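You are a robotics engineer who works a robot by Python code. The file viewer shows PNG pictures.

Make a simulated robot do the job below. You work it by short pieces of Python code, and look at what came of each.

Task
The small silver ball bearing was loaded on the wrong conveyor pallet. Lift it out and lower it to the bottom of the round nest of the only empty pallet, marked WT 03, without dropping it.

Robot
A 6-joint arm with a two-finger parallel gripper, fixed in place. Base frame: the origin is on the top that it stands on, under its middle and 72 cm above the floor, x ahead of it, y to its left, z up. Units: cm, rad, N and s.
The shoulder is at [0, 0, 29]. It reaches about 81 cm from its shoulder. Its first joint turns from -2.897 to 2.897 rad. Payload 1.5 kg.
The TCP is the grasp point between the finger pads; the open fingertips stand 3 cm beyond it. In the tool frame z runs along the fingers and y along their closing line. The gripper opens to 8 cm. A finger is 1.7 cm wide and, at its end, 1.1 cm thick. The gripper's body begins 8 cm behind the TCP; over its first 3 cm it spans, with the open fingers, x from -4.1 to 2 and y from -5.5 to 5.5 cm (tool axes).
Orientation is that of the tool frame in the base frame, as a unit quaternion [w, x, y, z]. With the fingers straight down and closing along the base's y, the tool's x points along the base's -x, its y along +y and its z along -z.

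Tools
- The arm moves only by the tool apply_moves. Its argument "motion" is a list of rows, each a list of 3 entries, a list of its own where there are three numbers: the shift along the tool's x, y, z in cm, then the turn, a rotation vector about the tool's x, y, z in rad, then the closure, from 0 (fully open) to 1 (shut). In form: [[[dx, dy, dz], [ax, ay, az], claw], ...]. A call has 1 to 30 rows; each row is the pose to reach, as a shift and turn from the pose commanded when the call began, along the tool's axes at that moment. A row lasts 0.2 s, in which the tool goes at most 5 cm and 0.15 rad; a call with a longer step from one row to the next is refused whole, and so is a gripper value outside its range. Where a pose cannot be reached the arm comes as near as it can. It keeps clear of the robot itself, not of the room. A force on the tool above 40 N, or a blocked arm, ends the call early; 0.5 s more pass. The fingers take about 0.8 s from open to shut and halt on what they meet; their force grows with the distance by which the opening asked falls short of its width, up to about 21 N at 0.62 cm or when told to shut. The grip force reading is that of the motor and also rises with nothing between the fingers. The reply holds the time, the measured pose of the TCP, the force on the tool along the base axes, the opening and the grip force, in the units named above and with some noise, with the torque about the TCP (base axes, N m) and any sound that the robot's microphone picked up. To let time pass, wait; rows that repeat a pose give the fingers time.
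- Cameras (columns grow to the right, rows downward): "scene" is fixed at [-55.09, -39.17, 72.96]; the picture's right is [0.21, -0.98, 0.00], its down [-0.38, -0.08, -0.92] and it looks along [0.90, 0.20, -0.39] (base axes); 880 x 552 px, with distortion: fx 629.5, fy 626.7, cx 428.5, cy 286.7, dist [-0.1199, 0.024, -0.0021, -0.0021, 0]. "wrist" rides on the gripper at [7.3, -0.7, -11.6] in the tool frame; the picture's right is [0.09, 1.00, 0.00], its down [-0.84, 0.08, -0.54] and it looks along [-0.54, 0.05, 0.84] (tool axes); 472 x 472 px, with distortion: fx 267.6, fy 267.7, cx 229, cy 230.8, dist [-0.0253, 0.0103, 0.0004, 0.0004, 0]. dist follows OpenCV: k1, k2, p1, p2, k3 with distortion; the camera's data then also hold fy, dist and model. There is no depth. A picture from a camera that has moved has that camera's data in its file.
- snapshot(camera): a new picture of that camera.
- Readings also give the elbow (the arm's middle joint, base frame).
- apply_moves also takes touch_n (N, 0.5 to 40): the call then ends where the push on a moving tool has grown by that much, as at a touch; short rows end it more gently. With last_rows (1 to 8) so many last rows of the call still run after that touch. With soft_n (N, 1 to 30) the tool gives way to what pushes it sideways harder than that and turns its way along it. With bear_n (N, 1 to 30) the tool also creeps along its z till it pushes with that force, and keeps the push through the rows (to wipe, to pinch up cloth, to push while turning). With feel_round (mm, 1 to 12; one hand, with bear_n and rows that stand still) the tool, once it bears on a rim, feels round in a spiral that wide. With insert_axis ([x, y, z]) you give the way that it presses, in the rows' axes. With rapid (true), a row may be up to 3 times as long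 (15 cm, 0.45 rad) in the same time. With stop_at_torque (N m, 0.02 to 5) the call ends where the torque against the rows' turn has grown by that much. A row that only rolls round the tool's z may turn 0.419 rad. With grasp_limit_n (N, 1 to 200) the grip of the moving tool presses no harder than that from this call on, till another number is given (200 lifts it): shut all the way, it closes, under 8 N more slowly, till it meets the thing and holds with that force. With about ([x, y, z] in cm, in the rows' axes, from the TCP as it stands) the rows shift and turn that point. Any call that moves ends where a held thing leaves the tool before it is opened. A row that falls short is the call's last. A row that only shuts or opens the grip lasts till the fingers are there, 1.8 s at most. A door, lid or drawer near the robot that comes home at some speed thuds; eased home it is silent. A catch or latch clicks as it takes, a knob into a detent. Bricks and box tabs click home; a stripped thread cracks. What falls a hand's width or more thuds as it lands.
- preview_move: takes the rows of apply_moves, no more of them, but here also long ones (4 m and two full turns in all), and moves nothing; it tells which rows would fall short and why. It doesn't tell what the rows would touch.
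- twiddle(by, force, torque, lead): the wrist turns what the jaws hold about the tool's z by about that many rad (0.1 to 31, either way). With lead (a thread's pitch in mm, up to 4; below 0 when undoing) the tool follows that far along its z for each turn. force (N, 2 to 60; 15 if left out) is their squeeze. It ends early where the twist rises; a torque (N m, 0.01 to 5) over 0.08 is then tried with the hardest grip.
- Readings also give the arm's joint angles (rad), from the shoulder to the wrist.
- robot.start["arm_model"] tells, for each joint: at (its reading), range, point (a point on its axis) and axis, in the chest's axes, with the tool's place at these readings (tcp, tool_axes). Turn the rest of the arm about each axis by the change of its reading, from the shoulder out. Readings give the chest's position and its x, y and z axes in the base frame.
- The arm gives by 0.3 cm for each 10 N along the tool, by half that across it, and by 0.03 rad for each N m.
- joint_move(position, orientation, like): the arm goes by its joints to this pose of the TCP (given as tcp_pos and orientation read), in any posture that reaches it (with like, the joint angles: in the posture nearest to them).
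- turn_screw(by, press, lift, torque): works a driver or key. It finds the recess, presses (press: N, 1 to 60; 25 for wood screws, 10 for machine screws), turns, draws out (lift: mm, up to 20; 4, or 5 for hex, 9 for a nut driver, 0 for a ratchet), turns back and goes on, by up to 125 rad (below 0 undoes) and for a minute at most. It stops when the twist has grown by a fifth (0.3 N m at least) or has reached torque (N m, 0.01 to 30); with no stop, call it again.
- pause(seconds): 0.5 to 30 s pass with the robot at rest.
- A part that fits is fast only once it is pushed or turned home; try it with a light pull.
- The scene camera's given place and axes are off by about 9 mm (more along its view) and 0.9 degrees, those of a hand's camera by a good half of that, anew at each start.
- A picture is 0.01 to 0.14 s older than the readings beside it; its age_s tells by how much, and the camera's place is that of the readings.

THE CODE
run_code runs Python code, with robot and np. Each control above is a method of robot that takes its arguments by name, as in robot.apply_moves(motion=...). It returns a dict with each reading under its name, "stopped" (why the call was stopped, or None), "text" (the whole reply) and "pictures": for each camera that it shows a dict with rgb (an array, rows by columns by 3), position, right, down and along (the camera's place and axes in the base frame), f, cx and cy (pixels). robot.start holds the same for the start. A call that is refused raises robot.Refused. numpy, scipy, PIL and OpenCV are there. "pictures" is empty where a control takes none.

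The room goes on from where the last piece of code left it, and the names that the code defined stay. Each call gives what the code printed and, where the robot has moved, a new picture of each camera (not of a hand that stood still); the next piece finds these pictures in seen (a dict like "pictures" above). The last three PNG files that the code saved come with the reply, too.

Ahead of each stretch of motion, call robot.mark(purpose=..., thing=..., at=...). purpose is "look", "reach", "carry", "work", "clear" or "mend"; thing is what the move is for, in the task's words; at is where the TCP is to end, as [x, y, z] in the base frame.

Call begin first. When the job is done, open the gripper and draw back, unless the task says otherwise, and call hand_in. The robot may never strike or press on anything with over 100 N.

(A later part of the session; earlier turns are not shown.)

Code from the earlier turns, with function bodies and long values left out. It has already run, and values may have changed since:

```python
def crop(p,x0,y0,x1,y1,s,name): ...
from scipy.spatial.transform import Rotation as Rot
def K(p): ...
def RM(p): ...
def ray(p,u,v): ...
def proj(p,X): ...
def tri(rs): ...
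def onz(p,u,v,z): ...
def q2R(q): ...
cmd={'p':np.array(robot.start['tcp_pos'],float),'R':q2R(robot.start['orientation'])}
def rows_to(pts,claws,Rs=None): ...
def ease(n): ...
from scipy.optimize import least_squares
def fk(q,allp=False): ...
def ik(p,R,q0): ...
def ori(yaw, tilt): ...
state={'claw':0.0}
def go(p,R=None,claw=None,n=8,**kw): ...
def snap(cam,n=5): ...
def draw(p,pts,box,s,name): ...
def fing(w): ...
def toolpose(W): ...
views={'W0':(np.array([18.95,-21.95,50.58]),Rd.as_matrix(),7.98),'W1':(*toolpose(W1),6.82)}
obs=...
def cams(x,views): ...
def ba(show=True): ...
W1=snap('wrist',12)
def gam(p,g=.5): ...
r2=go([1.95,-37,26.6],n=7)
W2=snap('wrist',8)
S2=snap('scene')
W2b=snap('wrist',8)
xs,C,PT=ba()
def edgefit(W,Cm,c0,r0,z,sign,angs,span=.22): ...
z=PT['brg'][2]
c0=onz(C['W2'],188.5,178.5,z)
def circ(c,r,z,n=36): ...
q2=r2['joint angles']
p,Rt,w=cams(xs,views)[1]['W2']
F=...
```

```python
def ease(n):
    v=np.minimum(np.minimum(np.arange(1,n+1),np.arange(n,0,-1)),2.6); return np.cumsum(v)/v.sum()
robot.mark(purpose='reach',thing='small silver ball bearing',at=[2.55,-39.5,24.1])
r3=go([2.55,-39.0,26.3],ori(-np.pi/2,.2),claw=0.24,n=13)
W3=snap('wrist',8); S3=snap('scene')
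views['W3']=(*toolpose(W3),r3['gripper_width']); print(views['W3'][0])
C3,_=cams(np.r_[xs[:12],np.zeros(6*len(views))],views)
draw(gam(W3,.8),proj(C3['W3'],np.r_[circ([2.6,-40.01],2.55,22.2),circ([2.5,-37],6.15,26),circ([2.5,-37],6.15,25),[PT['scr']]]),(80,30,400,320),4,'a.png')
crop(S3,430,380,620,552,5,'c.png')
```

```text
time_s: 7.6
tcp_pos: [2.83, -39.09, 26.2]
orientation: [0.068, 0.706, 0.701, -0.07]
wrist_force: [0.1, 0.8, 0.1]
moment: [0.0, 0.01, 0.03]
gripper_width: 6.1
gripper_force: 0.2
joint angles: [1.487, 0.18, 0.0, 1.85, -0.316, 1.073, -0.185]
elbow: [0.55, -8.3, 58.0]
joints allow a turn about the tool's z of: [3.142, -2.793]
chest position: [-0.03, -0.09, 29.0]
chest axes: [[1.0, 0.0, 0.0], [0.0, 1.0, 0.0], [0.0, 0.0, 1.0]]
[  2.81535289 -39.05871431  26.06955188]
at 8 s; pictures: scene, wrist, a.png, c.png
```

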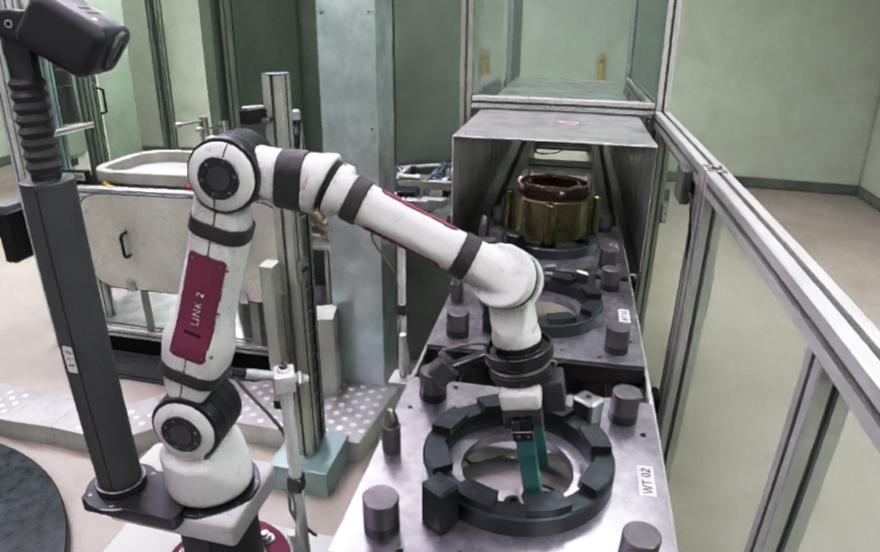

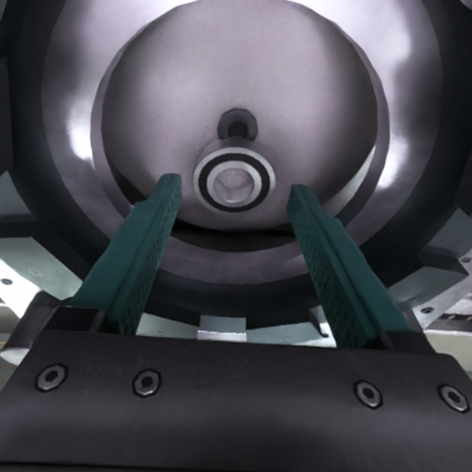

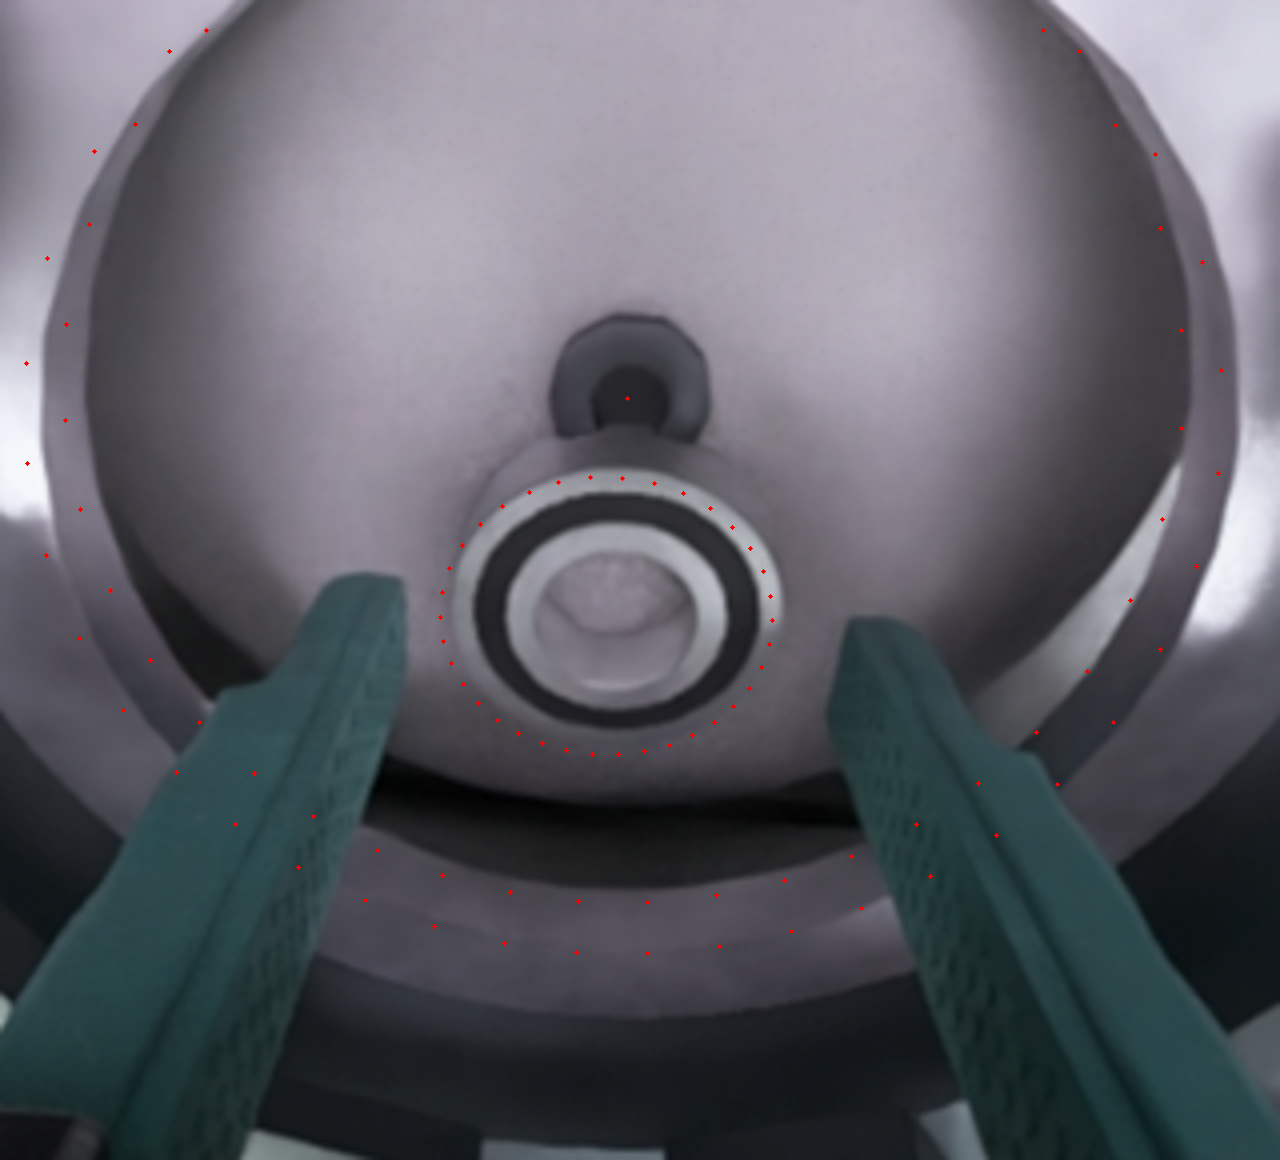

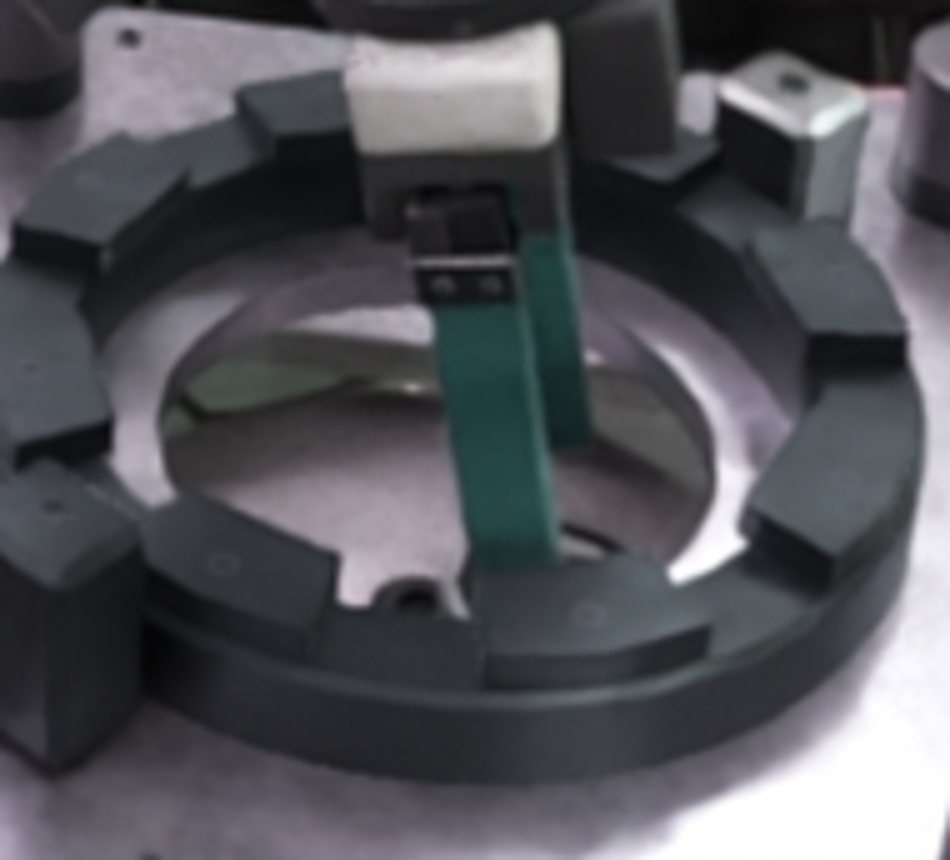

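```python
for z in (22,22.2,22.4):
    print(z,'seal W3',edgefit(W3,C3['W3'],[2.75,-39.85],2.2,z,1,np.radians(np.arange(0,360,10))))
    print(z,'seal W2',edgefit(W2b,C['W2'],[2.6,-40],2.2,z,1,np.radians(np.arange(-20,245,10))))
    print(z,'seal W1',edgefit(W1,C['W1'],PT['brg'][:2],2.2,z,1,np.radians(np.arange(0,360,10))))
c3,_,_=edgefit(W3,C3['W3'],[2.75,-39.85],2.2,22.2,1,np.radians(np.arange(0,360,10)))
obs['brg2']={'W2':tuple(proj(C['W2'],[2.602,-40.015,22.196])[0]),'W3':tuple(proj(C3['W3'],[*c3,22.2])[0])}
obs['scr']['W3']=(237.2,129.3)
xs,C,PT=ba()
print(xs[12:36].reshape(-1,6).round(3))
print(Rot.from_matrix(toolpose(W3)[1]@cmd['R'].as_matrix().T).as_rotvec())
```

```text
22 seal W3 (array([  2.75782706, -39.95220548]), np.float64(2.2053400397507668), np.float64(0.014807186045946049))
22 seal W2 (array([  2.7065809 , -40.04104221]), np.float64(2.2525043811131114), np.float64(0.007407058691148333))
22 seal W1 (array([  2.54308872, -36.96253379]), np.float64(2.2233664619410627), np.float64(0.013871602942472078))
22.2 seal W3 (array([  2.74729224, -39.81591733]), np.float64(2.1737113246797004), np.float64(0.015033227055997168))
22.2 seal W2 (array([  2.59970125, -40.01473002]), np.float64(2.222058923390199), np.float64(0.0076821267427290545))
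22.2 seal W1 (array([  2.47371403, -36.96778773]), np.float64(2.20677681850045), np.float64(0.013784556220308407))
22.4 seal W3 (array([  2.73565741, -39.68076979]), np.float64(2.1417257956085503), np.float64(0.01457596242707045))
22.4 seal W2 (array([  2.49359559, -39.98874538]), np.float64(2.1930160013269573), np.float64(0.007921243271285398))
22.4 seal W1 (array([  2.4033965 , -36.97416185]), np.float64(2.1894577856251214), np.float64(0.013784556643322041))
cost 14.574007216614884 cam [ 1.760e+00  2.390e-01 -1.085e+00 -9.000e-03  7.000e-03  1.000e-03
 -8.160e-01 -2.050e-01  2.590e-01  2.000e-03  1.000e-03 -1.000e-03]
finger res [ 0.4 -0.  -0.5  0.  -0.3 -0.5 -0.4 -0.1 -0.6  0.  -0.3  0.3  0.1  0.2
 -1.  -0. ]
A [ 17.08 -27.48  26.06] [0.13 0.09 0.14] [0.2, 0.2, 0.1]
B [ 16.   -32.98  26.11] [0.13 0.09 0.16] [0.0, 0.0]
C [ 16.06 -41.02  26.06] [0.15 0.1  0.17] [0.1, 0.1]
D [ 11.38 -51.37  26.03] [0.18 0.13 0.16] [0.2, 0.1, 0.0]
A2 [ 11.31 -22.64  25.99] [0.13 0.09 0.15] [0.4, 0.3]
r1 [ -6.01 -33.42  29.12] [0.07 0.07 0.12] [0.2, 0.4, 0.1]
r2 [ -6.02 -40.48  29.12] [0.07 0.07 0.14] [0.4, 0.2]
r3 [ -1.05 -28.47  29.15] [0.09 0.08 0.15] [0.0, 0.0]
r4 [ -1.   -45.53  29.12] [0.1  0.08 0.15] [0.3, 0.2]
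r5 [ 11.03 -40.54  29.18] [0.12 0.07 0.13] [0.8, 0.3, 0.3]
blk [ -7.42 -30.3   31.05] [0.07 0.08 0.13] [0.3, 0.2]
pin [  2.48 -22.67  31.61] [0.12 0.11 0.15] [0.3, 0.2]
blk2 [ 11.92 -44.38  30.25] [0.13 0.09 0.14] [0.3, 0.3]
FL [ 14.36 -24.92  29.9 ] [0.12 0.08 0.14] [0.2, 0.1]
3NL [ 32.23 -24.9   29.7 ] [0.23 0.13 0.23] [0.1, 0.1]
3NR [ 32.05 -48.9   30.02] [0.21 0.16 0.2 ] [0.0, 0.0]
3FL [ 56.29 -24.91  29.67] [0.73 0.21 0.46] [0.1, 0.1]
3blk [ 34.48 -30.27  30.83] [0.25 0.13 0.23] [0.4, 0.4]
3h [ 29.62 -46.58  26.  ] [0.21 0.15 0.2 ] [0.2, 0.1]
brg [  2.41 -36.99  22.19] [0.12 0.07 0.2 ] [0.1, 0.1]
scr [  2.64 -36.96  20.74] [0.06 0.06 0.14] [0.5, 0.1, 0.9, 0.2]
brg2 [  2.77 -40.05  21.87] [0.07 0.07 0.15] [0.2, 0.2]
[[ 0.006 -0.006  0.025 -0.     0.     0.001]
 [-0.029  0.002  0.012  0.    -0.    -0.   ]
 [ 0.018 -0.001 -0.033  0.     0.    -0.   ]
 [-0.005  0.003  0.004 -0.     0.     0.   ]]
[ 0.00536581  0.00207085 -0.00466969]
at 8 s; pictures: none, as the robot has not moved
```

```python
robot.mark(purpose='reach',thing='small silver ball bearing',at=[2.73,-39.47,23.9])
r4=go(cmd['p']+[-.08,-.41,-2.22],n=5,touch_n=5)
if not r4['stopped']:
    W4=snap('wrist',4); views4={'W4':(*toolpose(W4),6.1)}; C4,_=cams(np.r_[xs[:12],np.zeros(6)],views4)
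    c4=edgefit(W4,C4['W4'],[2.75,-39.95],2.2,22.0,1,np.radians(np.arange(0,360,10))); print(views4['W4'][0],c4)
    if c4[2]<.04 and abs(c4[1]-2.2)<.08:
        r5=robot.apply_moves(motion=[[[0,0,0],[0,0,0],1.0]]); state['claw']=1.0; print(r5['text'])
W5=snap('wrist',6); print(toolpose(W5)[0])
crop(gam(W5,.8),130,100,340,290,5,'a.png')
```

```text
time_s: 9.2
tcp_pos: [2.67, -39.45, 24.06]
orientation: [0.068, 0.705, 0.702, -0.07]
wrist_force: [-0.6, -0.2, -0.3]
moment: [0.05, -0.02, 0.01]
gripper_width: 6.1
gripper_force: 0.2
joint angles: [1.492, 0.218, 0.0, 1.881, -0.288, 0.988, -0.166]
elbow: [0.51, -9.48, 57.67]
joints allow a turn about the tool's z of: [3.142, -2.793]
chest position: [-0.03, -0.09, 29.0]
chest axes: [[1.0, 0.0, 0.0], [0.0, 1.0, 0.0], [0.0, 0.0, 1.0]]
[  2.66255073 -39.26116298  23.95169057] (array([  2.70606582, -39.82310993]), np.float64(2.219724671496746), np.float64(0.014037088676155827))
time_s: 10.2
tcp_pos: [2.66, -39.44, 24.08]
orientation: [0.072, 0.706, 0.701, -0.069]
wrist_force: [0.1, 0.4, -0.2]
mean force: [-0.14, -0.26, 0.45]
moment: [0.0, -0.01, 0.01]
gripper_width: 5.13
gripper_force: 21.4
joint angles: [1.497, 0.215, 0.0, 1.885, -0.276, 0.983, -0.175]
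elbow: [0.81, -9.39, 57.88]
joints allow a turn about the tool's z of: [3.142, -2.793]
chest position: [-0.03, -0.09, 29.0]
chest axes: [[1.0, 0.0, 0.0], [0.0, 1.0, 0.0], [0.0, 0.0, 1.0]]
[  2.65846785 -39.37954897  24.08544976]
at 10 s; pictures: scene, wrist, a.png
```

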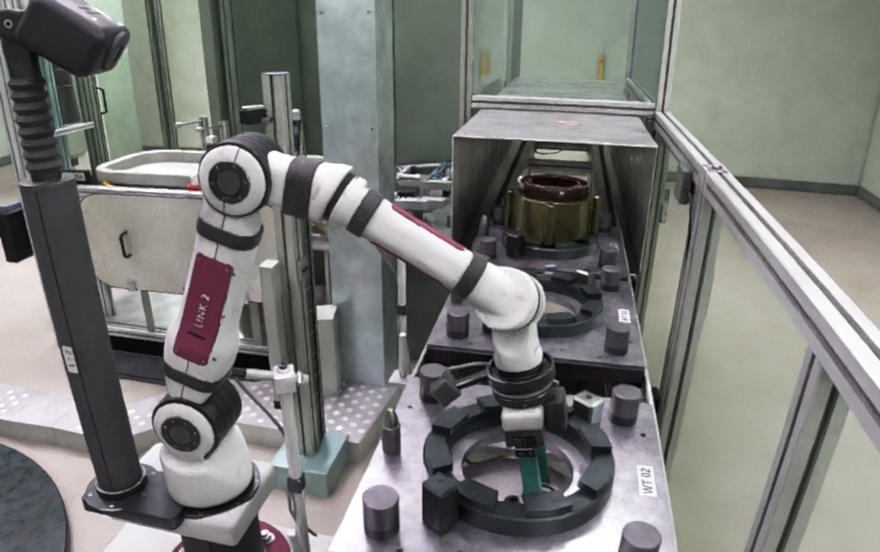

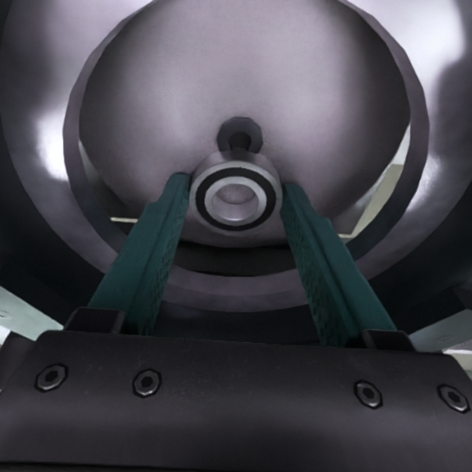

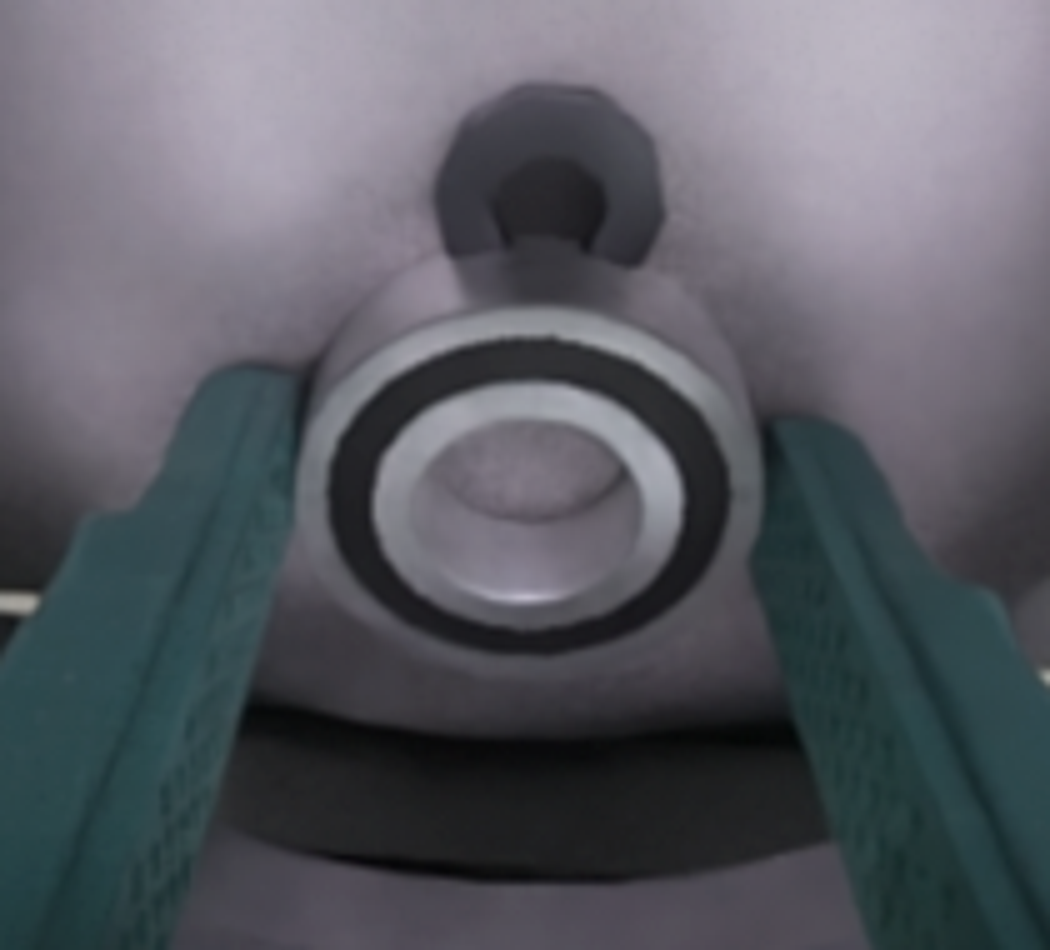

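```python
for n,s,w in [('sensor clamp',(401,231),(277,291)),('nose',(415,236),(257,286)),('tail',(373,230),(320,279)),('rod clip',(402,310),(263.5,220)),('short post',(269,263),(329,343))]:
    X,e=tri([ray(C['S'],*s),ray(C['W0'],*w)]); print(n,X.round(1),np.round(e,2))
print('tunnel',onz(C['S'],452,258,26),onz(C['S'],639,275,26))
clamp=tri([ray(C['S'],401,231),ray(C['W0'],277,291)])[0]; nose=tri([ray(C['S'],415,236),ray(C['W0'],257,286)])[0]
def segd(p,a,b):
    t=np.clip((p-a)@(b-a)/((b-a)@(b-a)),0,1); return np.linalg.norm(p-a-t*(b-a))
q=r5['joint angles']
for p,yaw in [([2.5,-36.7,36],-np.pi/2),([20,-37,36.5],-1.1),([36,-36.5,36],-.8),([42.3,-35.5,33.3],-.7),([43.2,-36,29],-.7),([44,-36.7,24],-.7),([44,-36.7,22],-.7)]:
    q,e=ik(np.array(p),ori(yaw,.2),q); _,_,J=fk(q,True)
    print(p,q.round(2),round(e,2),[min(segd(o,J[i],J[i+1]) for i in range(1,6)).round(1).item() for o in (clamp,nose)],np.round(J[3:6],0).tolist())
```

```text
sensor clamp [ 32.1 -16.2  42.2] [0.02 0.02]
nose [ 32.3 -18.2  41.5] [0.06 0.06]
tail [ 29.3 -12.7  43. ] [0.06 0.06]
rod clip [ 31.  -16.5  29.7] [0.03 0.03]
short post [64.2 13.5 22.6] [7.94 7.94]
tunnel [ 64.35046928 -18.2186157   26.        ] [ 63.91323744 -55.23552581  26.        ]
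[2.5, -36.7, 36] [ 1.49  0.04  0.    1.67 -0.44  1.47 -0.34] 0.0 [35.2, 34.9] [[0.0, -4.0, 59.0], [1.0, -13.0, 61.0], [3.0, -32.0, 58.0]]
[20, -37, 36.5] [ 1.07  0.22  0.    1.43 -0.46  1.54 -0.42] 0.0 [24.5, 23.4] [[5.0, -8.0, 58.0], [9.0, -16.0, 60.0], [18.0, -33.0, 59.0]]
[36, -36.5, 36] [ 0.79  0.59  0.    0.87 -0.55  1.78 -0.54] 0.0 [18.5, 18.4] [[14.0, -14.0, 52.0], [20.0, -20.0, 56.0], [33.0, -33.0, 58.0]]
[42.3, -35.5, 33.3] [ 0.7   0.8   0.    0.6  -0.59  1.87 -0.59] 0.0 [13.1, 13.1] [[18.0, -15.0, 48.0], [25.0, -21.0, 52.0], [39.0, -33.0, 55.0]]
[43.2, -36, 29] [ 0.69  0.81  0.    0.74 -0.5   1.67 -0.5 ] 0.0 [11.8, 11.4] [[18.0, -15.0, 47.0], [25.0, -21.0, 51.0], [40.0, -33.0, 51.0]]
[44, -36.7, 24] [ 0.69  0.86  0.    0.83 -0.43  1.49 -0.43] 0.0 [10.1, 9.3] [[19.0, -16.0, 46.0], [26.0, -22.0, 48.0], [41.0, -34.0, 46.0]]
[44, -36.7, 22] [ 0.69  0.86  0.    0.89 -0.4   1.41 -0.4 ] 0.0 [9.6, 8.6] [[19.0, -16.0, 46.0], [26.0, -22.0, 48.0], [41.0, -34.0, 44.0]]
at 10 s; pictures: none, as the robot has not moved
```

```python
robot.mark(purpose='carry',thing='small silver ball bearing',at=[3.5,-37,35])
r6=go([3.5,-37,35],n=8)
W6=snap('wrist',6)
crop(gam(W6,.8),130,100,340,290,5,'a.png')
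```

```text
time_s: 12.2
tcp_pos: [3.55, -36.87, 34.82]
orientation: [0.073, 0.705, 0.702, -0.069]
wrist_force: [0.3, -0.6, -1.6]
moment: [-0.03, 0.04, -0.03]
gripper_width: 5.13
gripper_force: 20.6
joint angles: [1.466, 0.052, 0.0, 1.693, -0.422, 1.417, -0.29]
elbow: [0.47, -4.48, 58.87]
joints allow a turn about the tool's z of: [3.142, -2.618]
chest position: [-0.03, -0.09, 29.0]
chest axes: [[1.0, 0.0, 0.0], [0.0, 1.0, 0.0], [0.0, 0.0, 1.0]]
at 12 s; pictures: scene, wrist, a.png
```

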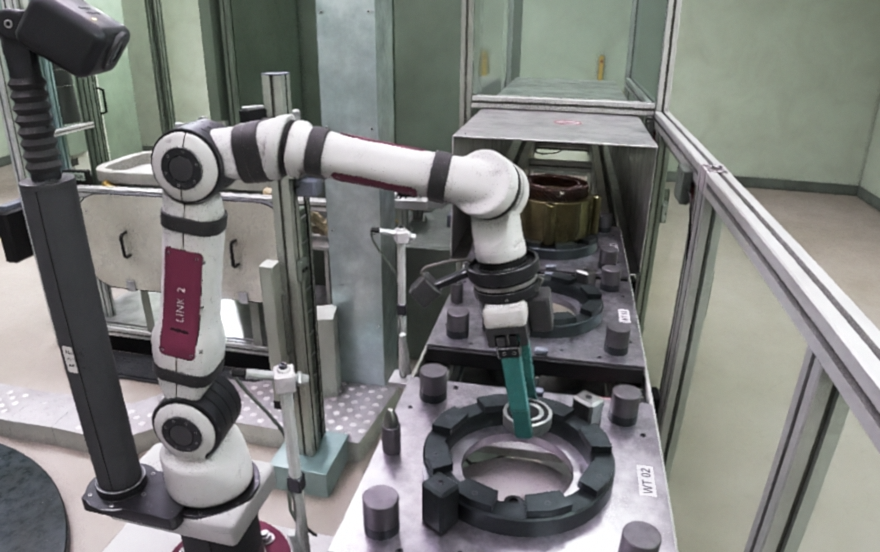

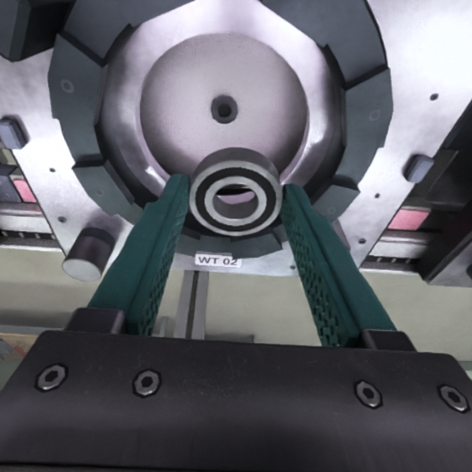

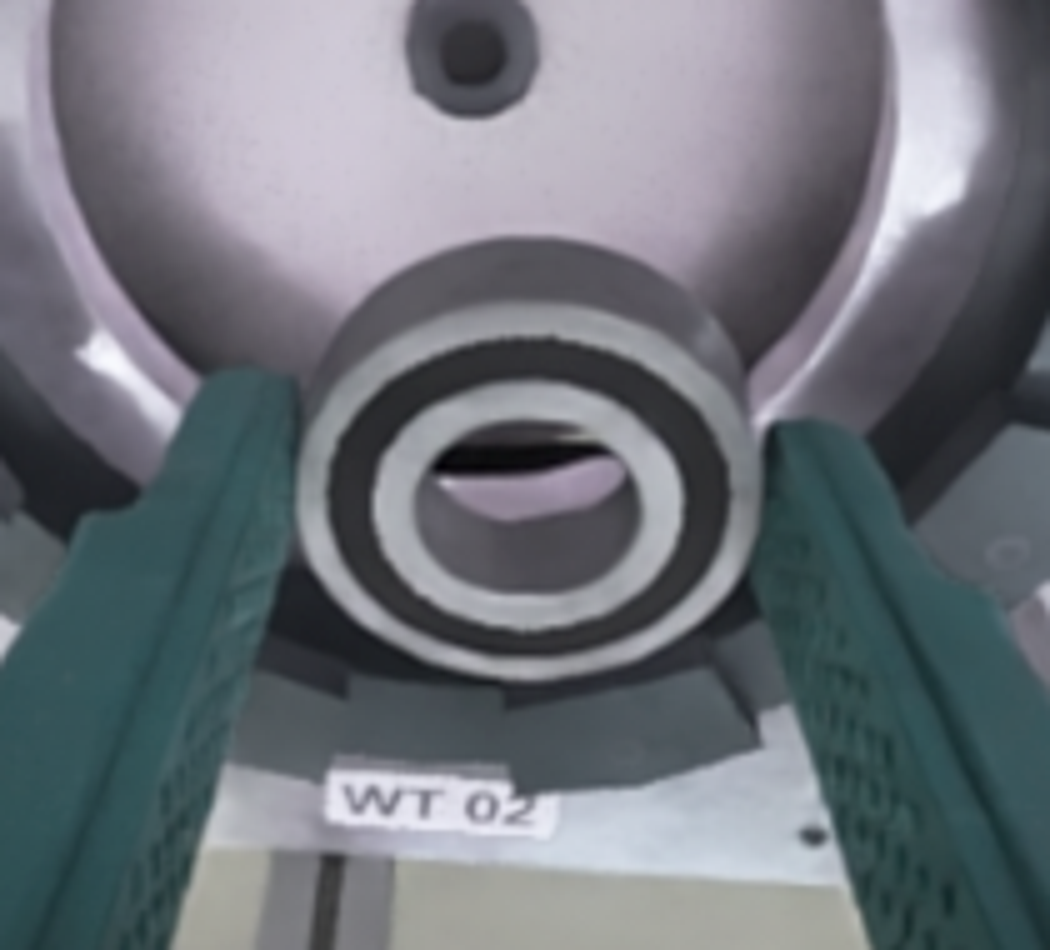

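```python
p0=cmd['p'].copy(); p1=np.array([42.4,-35.5,33.6]); n=17; s=ease(n)
pts=[]
for a in s:
    p=p0+(p1-p0)*a; p[2]=np.interp(a,[0,.12,.3,.6,.8,.92,1],[35,36,36.5,36.5,35.8,34.8,33.6]); pts.append(p)
Rs=[ori(-np.pi/2+(np.pi/2-.7)*a,.2) for a in s]
rows=rows_to(pts,1.0,Rs)
pv=robot.preview_move(motion=rows)['text']; print(pv)
if 'would fall short' not in pv:
    robot.mark(purpose='carry',thing='small silver ball bearing',at=p1.tolist())
    r7=robot.apply_moves(motion=rows); print(r7['text'],r7['stopped']); cmd['p']=p1; cmd['R']=Rs[-1]
    W7=snap('wrist',10); S7=snap('scene')
    crop(W7,0,0,472,360,3,'a.png'); crop(S7,420,140,680,380,4,'b.png')
```

```text
every row is in reach
time_s: 16.1
tcp_pos: [42.56, -35.55, 33.61]
orientation: [0.094, 0.343, 0.934, -0.033]
wrist_force: [0.4, -0.4, -1.6]
moment: [0.0, 0.02, -0.02]
gripper_width: 5.13
gripper_force: 21.3
joint angles: [0.696, 0.833, 0.0, 0.525, -0.623, 1.929, -0.618]
elbow: [18.73, -15.55, 47.1]
joints allow a turn about the tool's z of: [3.491, -2.269]
chest position: [-0.03, -0.09, 29.0]
chest axes: [[1.0, 0.0, 0.0], [0.0, 1.0, 0.0], [0.0, 0.0, 1.0]] None
at 16 s; pictures: scene, wrist, a.png, b.png
```

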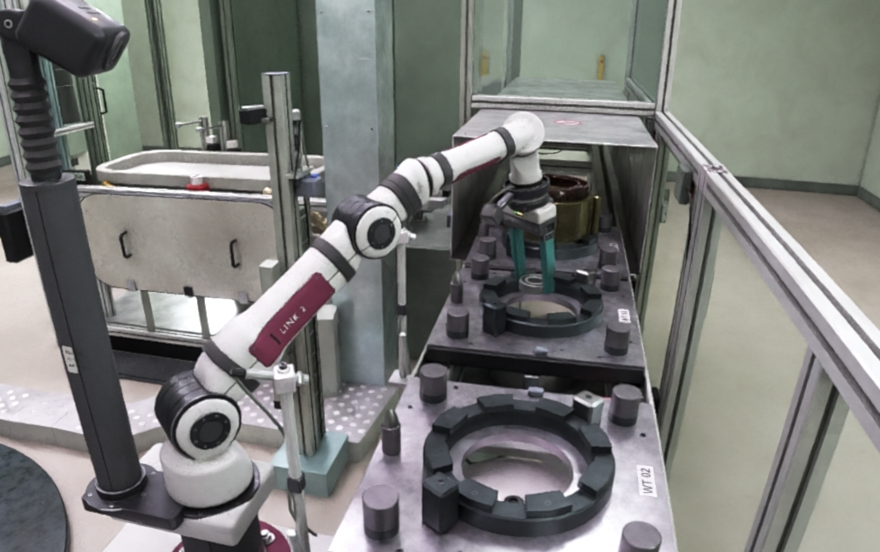

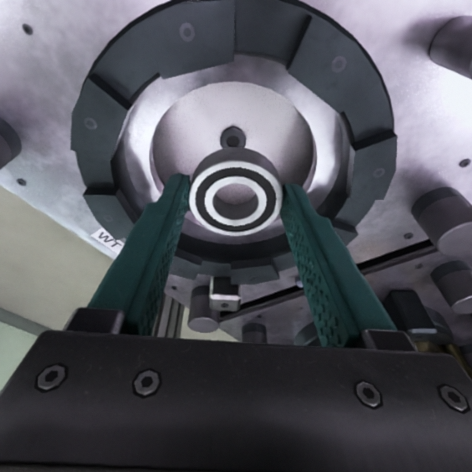

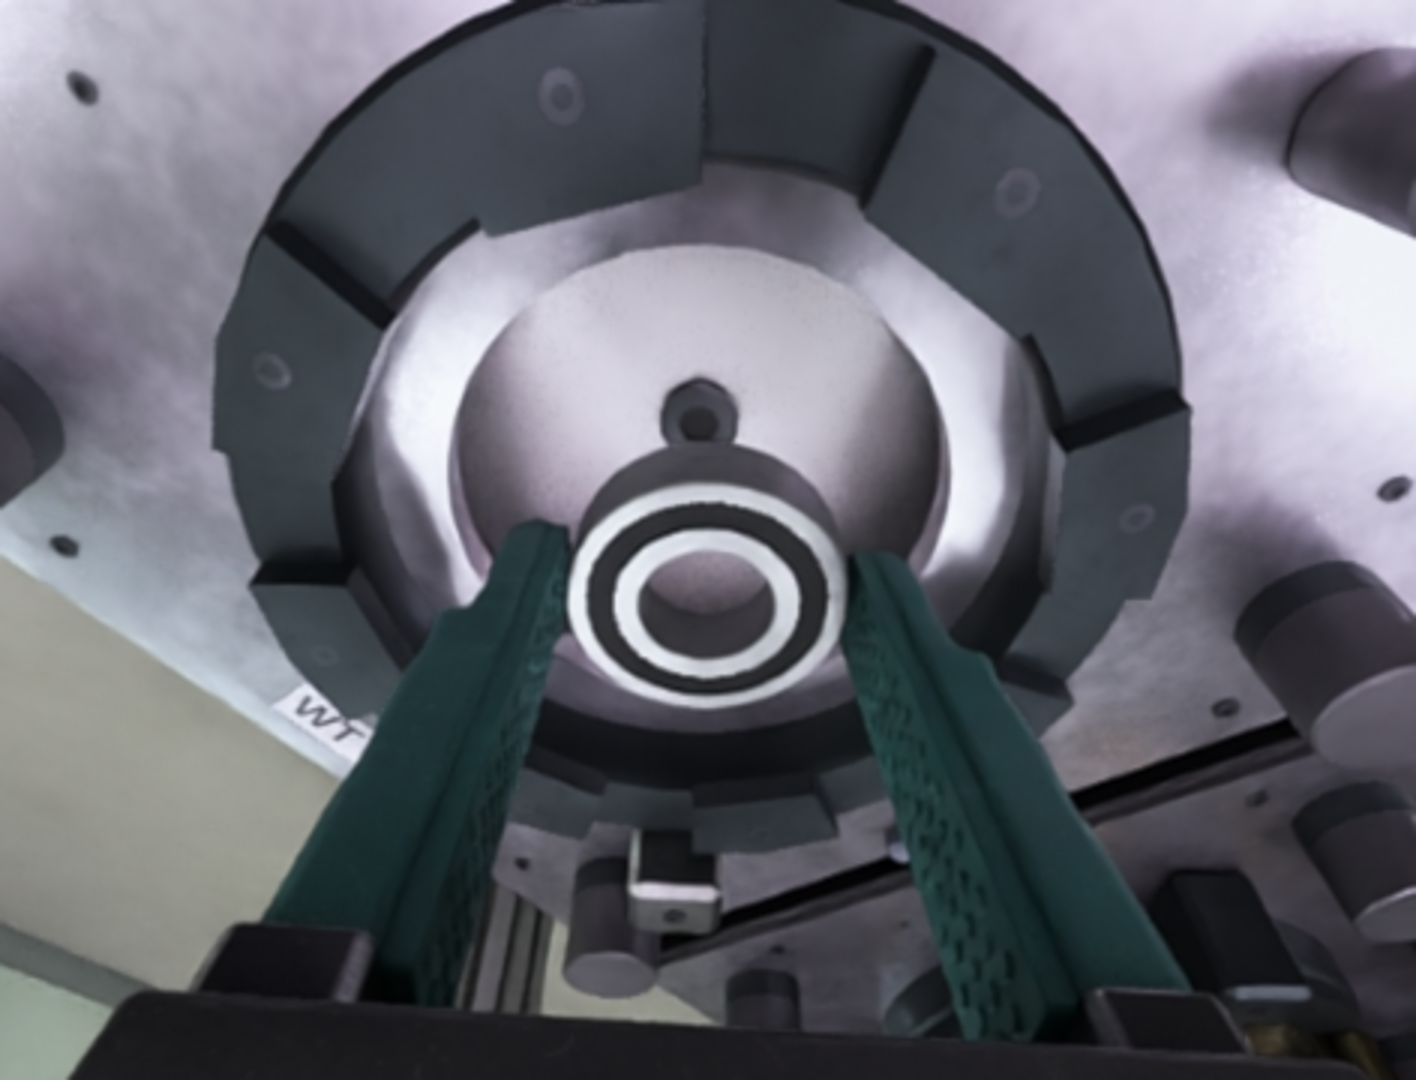

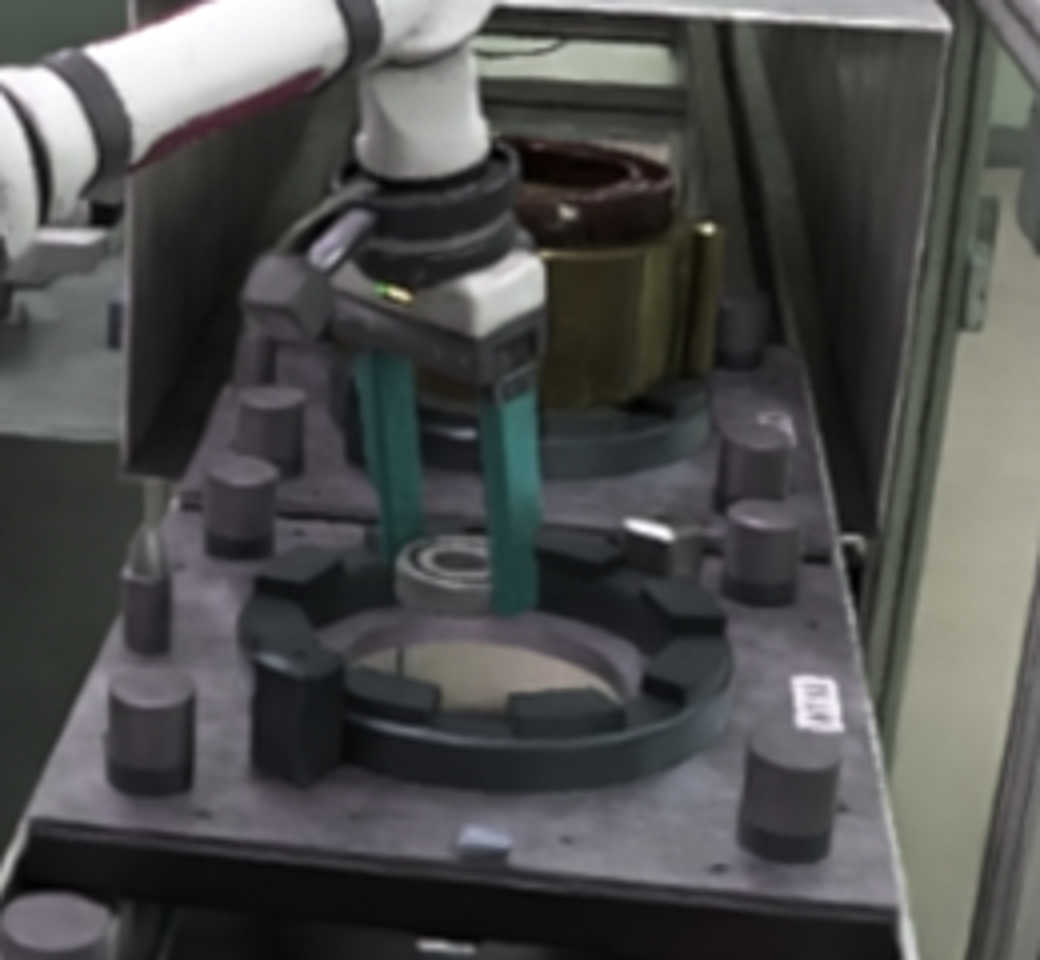

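```python
def wcam(W):
    v={'W':(*toolpose(W),5.13)}; return cams(np.r_[xs[:12],np.zeros(6)],v)[0]['W']
C7=wcam(W7); p7,R7=toolpose(W7); print(p7,Rot.from_matrix(R7@cmd['R'].as_matrix().T).as_rotvec())
ms=np.array([onz(C7,u,v,29.1) for u,v in((186.8,31.5),(338.7,63.5),(90.5,123),(378,172.3),(107.3,218),(252.5,277))]); print(ms.round(2))
s=least_squares(lambda x:np.linalg.norm(ms[:,:2]-x[:2],axis=1)-x[2],[44,-37,9]); print('ring',s.x,s.fun.round(2))
for z in (20.3,20.7,21.1): print('screw',onz(C7,232.5,140,z).round(2))
zt=p7[2]-2.05
cb=edgefit(W7,C7,onz(C7,235.5,201.5,zt)[:2],2.2,zt,1,np.radians(np.arange(0,360,10))); print(cb,cb[0]-p7[:2])
crop(gam(W7,.7),200,110,265,165,14,'a.png')
```

```text
[ 42.6903134  -35.41600988  33.6140706 ] [ 0.00440859 -0.00221904 -0.00080167]
[[ 35.81 -33.35  29.1 ]
 [ 40.79 -28.34  29.1 ]
 [ 35.85 -40.36  29.1 ]
 [ 47.85 -28.35  29.1 ]
 [ 40.8  -45.39  29.1 ]
 [ 52.75 -40.39  29.1 ]]
ring [ 44.30379482 -36.8428745    9.19079825] [-0.01  0.01 -0.03  0.01  0.05 -0.03]
screw [ 44.5  -36.98  20.3 ]
screw [ 44.35 -36.87  20.7 ]
screw [ 44.19 -36.76  21.1 ]
(array([ 43.25963388, -35.843989  ]), np.float64(2.263134670161771), np.float64(0.011509580224899653)) [ 0.56932048 -0.42797912]
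at 16 s; pictures: a.png
```

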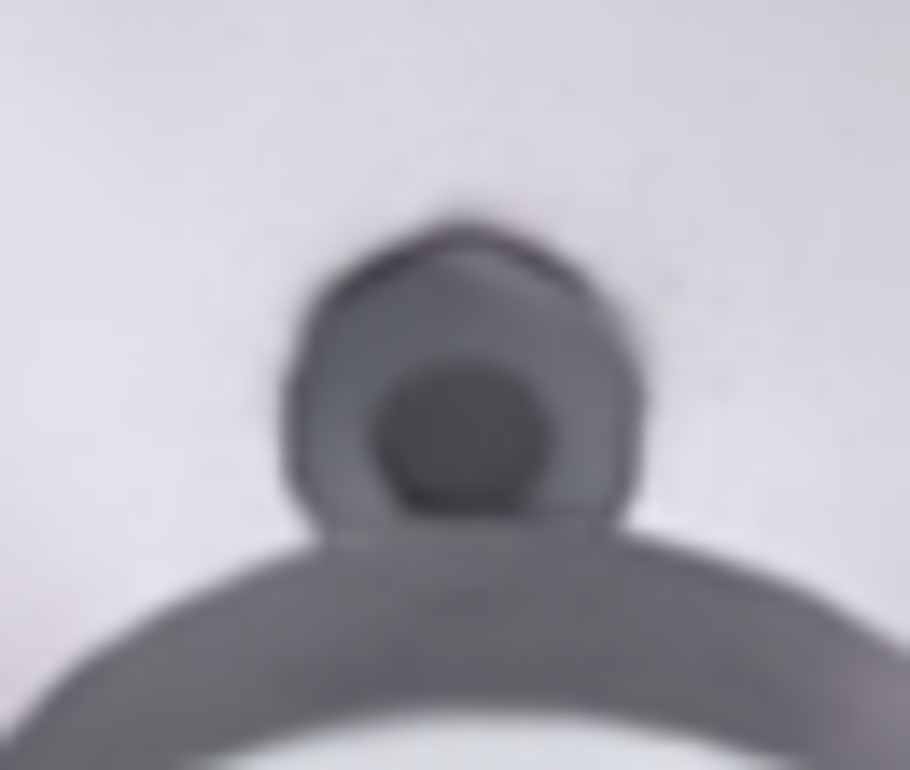

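```python
from scipy.ndimage import map_coordinates,gaussian_filter1d
def pose3(W,Cm,c,z):
    g=np.asarray(W['rgb'],float).mean(2); out=[]
    for r,sign in ((2.25,1),(1.72,-1)):
        for a in np.radians(np.arange(0,360,5)):
            rr=np.linspace(r-.2,r+.2,81); X=np.c_[c[0]+rr*np.cos(a),c[1]+rr*np.sin(a),np.full(81,z)]
            uv=proj(Cm,X); d=np.gradient(gaussian_filter1d(map_coordinates(g,[uv[:,1],uv[:,0]],order=1),6))*sign
            out.append((sign,ray(Cm,*uv[np.argmax(d)])))
    def f(x):
        n=np.array([x[3],x[4],1]); return [np.linalg.norm(o+d*((x[:3]-o)@n)/(d@n)-x[:3])-(2.23 if sg>0 else x[5]) for sg,(o,d) in out]
    s=least_squares(f,[*c,z,0,0,1.7]); return s.x.round(3),np.std(s.fun).round(3)
print(pose3(W7,C7,cb[0],zt))
robot.mark(purpose='carry',thing='small silver ball bearing',at=[43.8,-36.5,24.0])
r8=go([43.7,-36.52,25.3],n=8)
W8=snap('wrist',12); C8=wcam(W8); p8,R8=toolpose(W8); print(p8)
zt=p8[2]-2.05
print(pose3(W8,C8,p8[:2]+[.57,-.43],zt))
print('hole low',edgefit(W8,C8,[44.3,-36.85],6.15,25,1,np.radians(np.r_[np.arange(50,110,5),np.arange(170,235,5)])))
draw(gam(W8,.8),proj(C8,np.r_[circ([44.33,-36.86],1.15,20.7),circ([44.33,-36.86],6.15,26),circ([44.33,-36.86],6.15,25)]),(50,0,430,320),4,'a.png')
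crop(gam(W8,.7),180,140,290,245,9,'b.png')
```

```text
(array([ 4.3158e+01, -3.5779e+01,  3.1719e+01, -9.0000e-03, -1.0000e-03,
        1.7180e+00]), np.float64(0.009))
time_s: 18.0
tcp_pos: [43.86, -36.62, 25.34]
orientation: [0.094, 0.343, 0.934, -0.033]
wrist_force: [-0.1, -0.1, -1.7]
moment: [0.03, -0.01, 0.0]
gripper_width: 5.13
gripper_force: 21.1
joint angles: [0.696, 0.855, 0.0, 0.787, -0.454, 1.548, -0.449]
elbow: [18.91, -15.54, 46.54]
joints allow a turn about the tool's z of: [3.316, -2.443]
chest position: [-0.03, -0.09, 29.0]
chest axes: [[1.0, 0.0, 0.0], [0.0, 1.0, 0.0], [0.0, 0.0, 1.0]]
[ 43.9693484  -36.55354436  25.26093206]
(array([ 4.4443e+01, -3.6919e+01,  2.3346e+01, -5.0000e-03, -3.0000e-03,
        1.7250e+00]), np.float64(0.009))
hole low (array([ 44.28918723, -36.82132129]), np.float64(6.138281988940361), np.float64(0.08678566182093529))
at 18 s; pictures: scene, wrist, a.png, b.png
```

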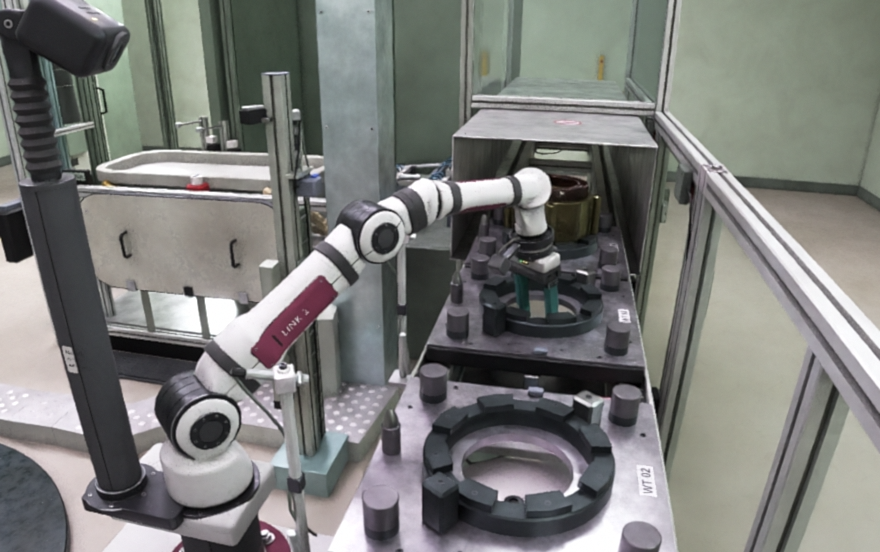

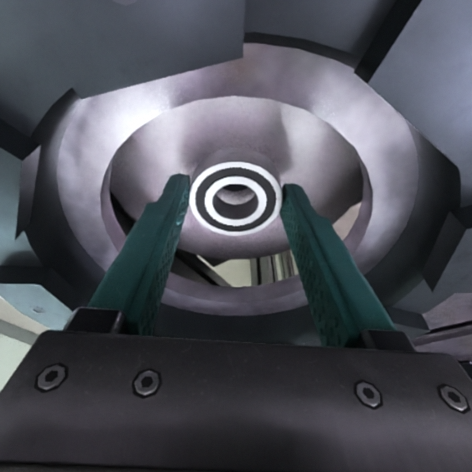

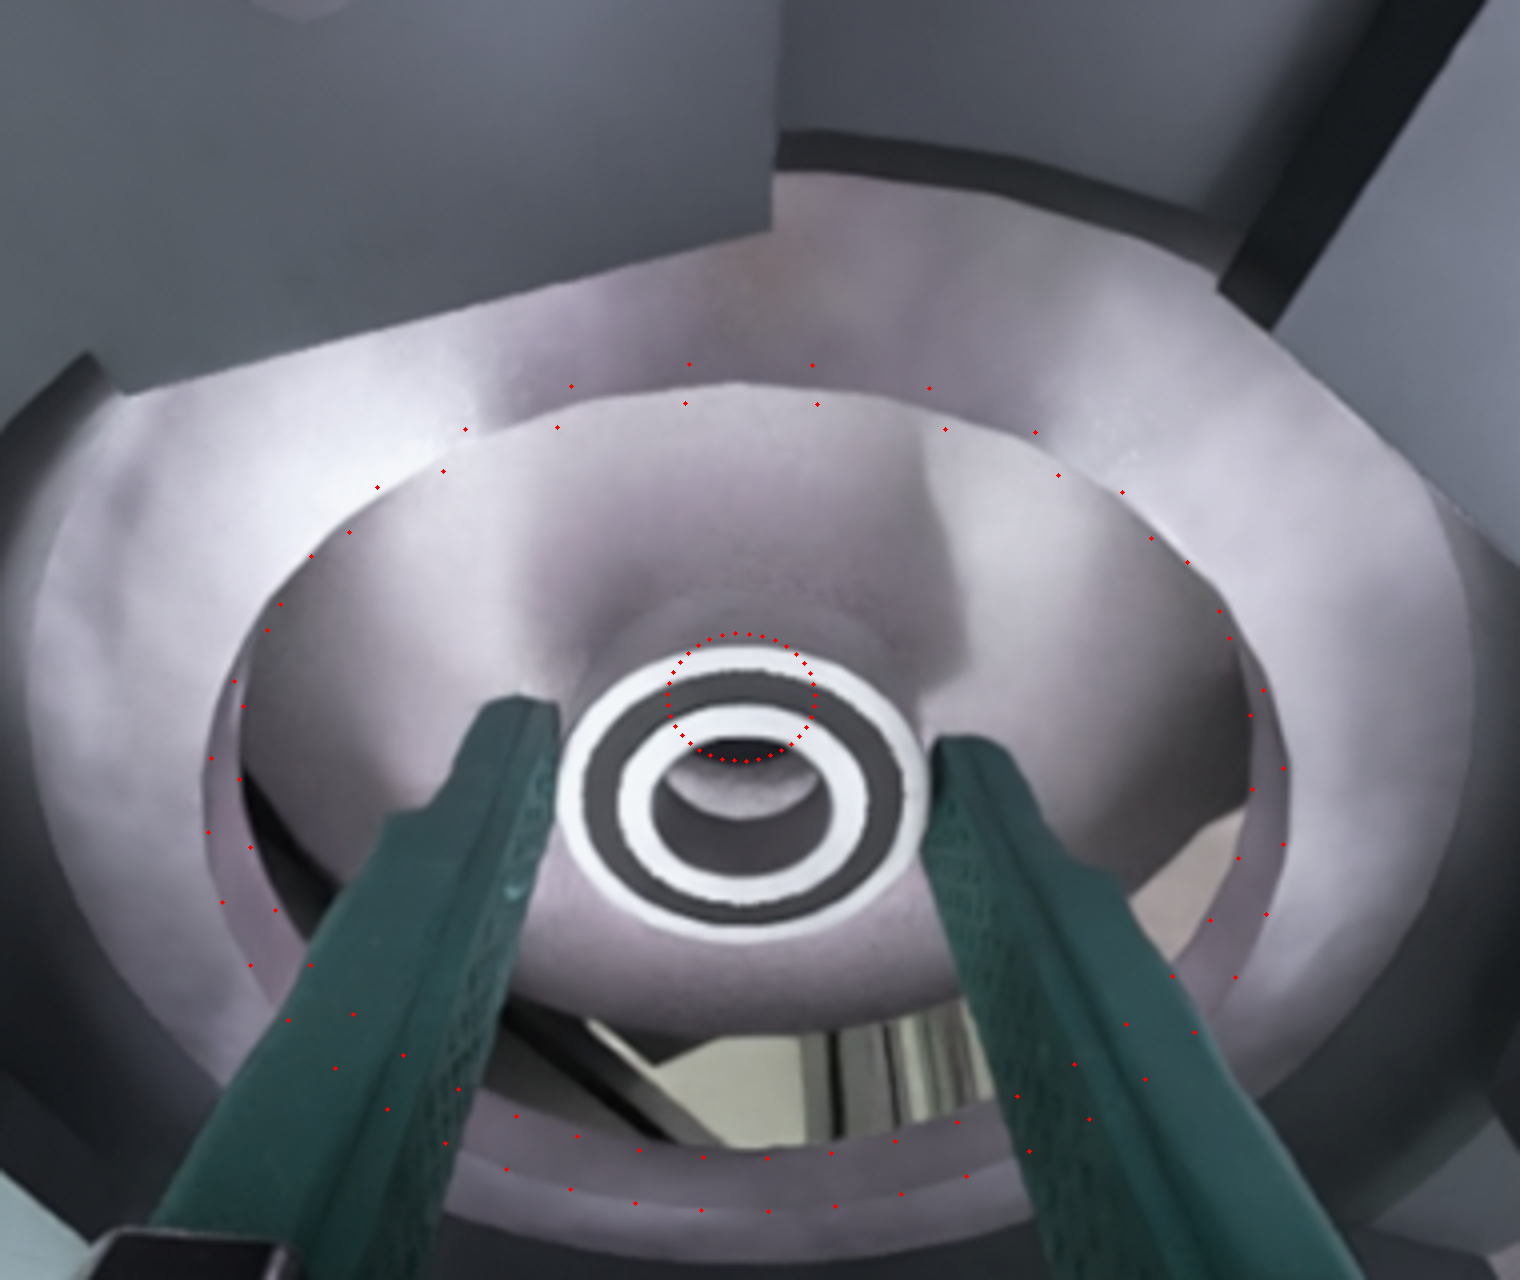

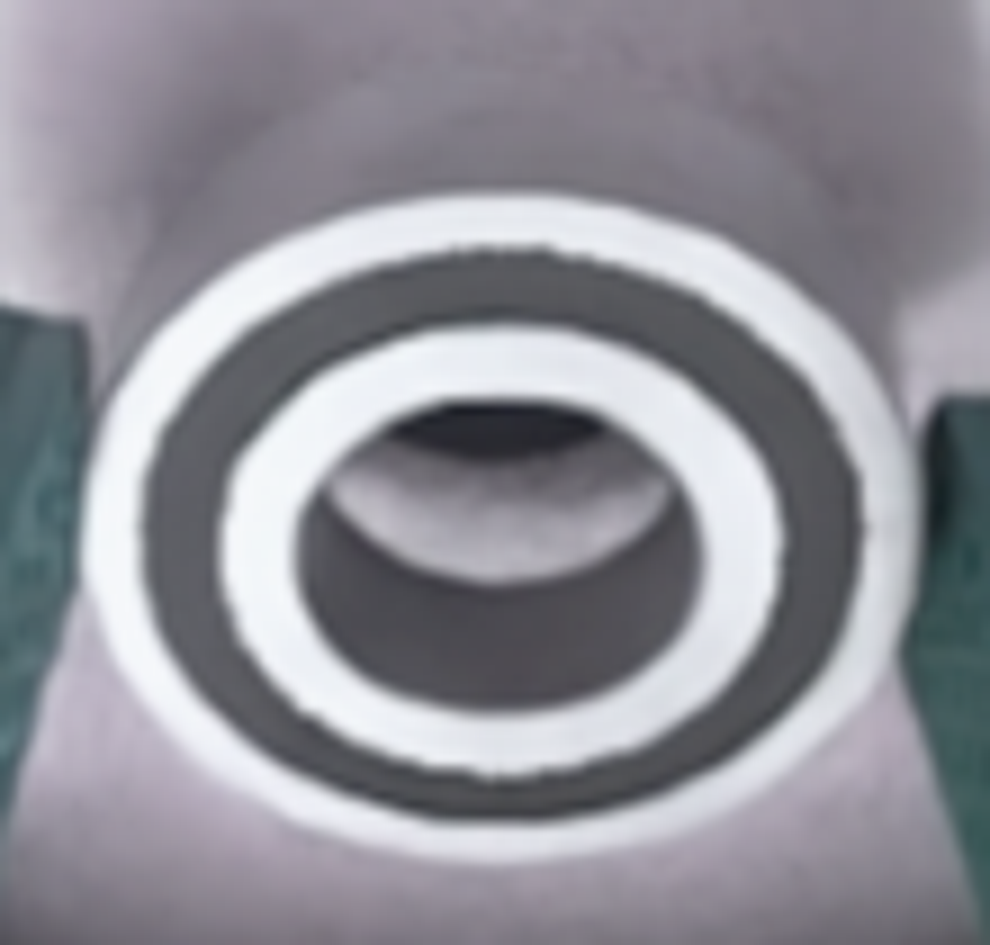

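```python
dz=np.array([.25,.55,.8,.95,1.08,1.2,1.32,1.44,1.56,1.68,1.8,1.92])
pts=[cmd['p']+[-.12*min(1,d/.55),.07*min(1,d/.55),-d] for d in dz]
r9=robot.apply_moves(motion=rows_to(pts,1.0),touch_n=3); print(r9['text'],r9['stopped'])
W9=snap('wrist',12); C9=wcam(W9); p9,R9=toolpose(W9); print(p9)
print(pose3(W9,C9,p9[:2]+[.57,-.43],p9[2]-2.05))
crop(gam(W9,.7),180,140,290,245,9,'b.png')
```

```text
time_s: 20.5
tcp_pos: [43.86, -36.57, 24.13]
orientation: [0.094, 0.342, 0.934, -0.033]
wrist_force: [-0.1, -0.3, -0.4]
moment: [-0.02, 0.03, 0.0]
gripper_width: 5.13
gripper_force: 21.1
joint angles: [0.695, 0.843, 0.0, 0.855, -0.426, 1.475, -0.421]
elbow: [18.77, -15.34, 46.72]
joints allow a turn about the tool's z of: [3.316, -2.443]
chest position: [-0.03, -0.09, 29.0]
chest axes: [[1.0, 0.0, 0.0], [0.0, 1.0, 0.0], [0.0, 0.0, 1.0]]
stopped in row 10: the force on the tool changed by as much as was asked; the commanded pose now lies on the row's line, as far along as the tool got stopped in row 10: the force on the tool changed by as much as was asked; the commanded pose now lies on the row's line, as far along as the tool got
[ 43.67720143 -36.43302574  23.99454635]
(array([ 4.4153e+01, -3.6805e+01,  2.2074e+01, -1.0000e-03, -1.0000e-03,
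        1.7270e+00]), np.float64(0.009))
at 20 s; pictures: scene, wrist, b.png
```

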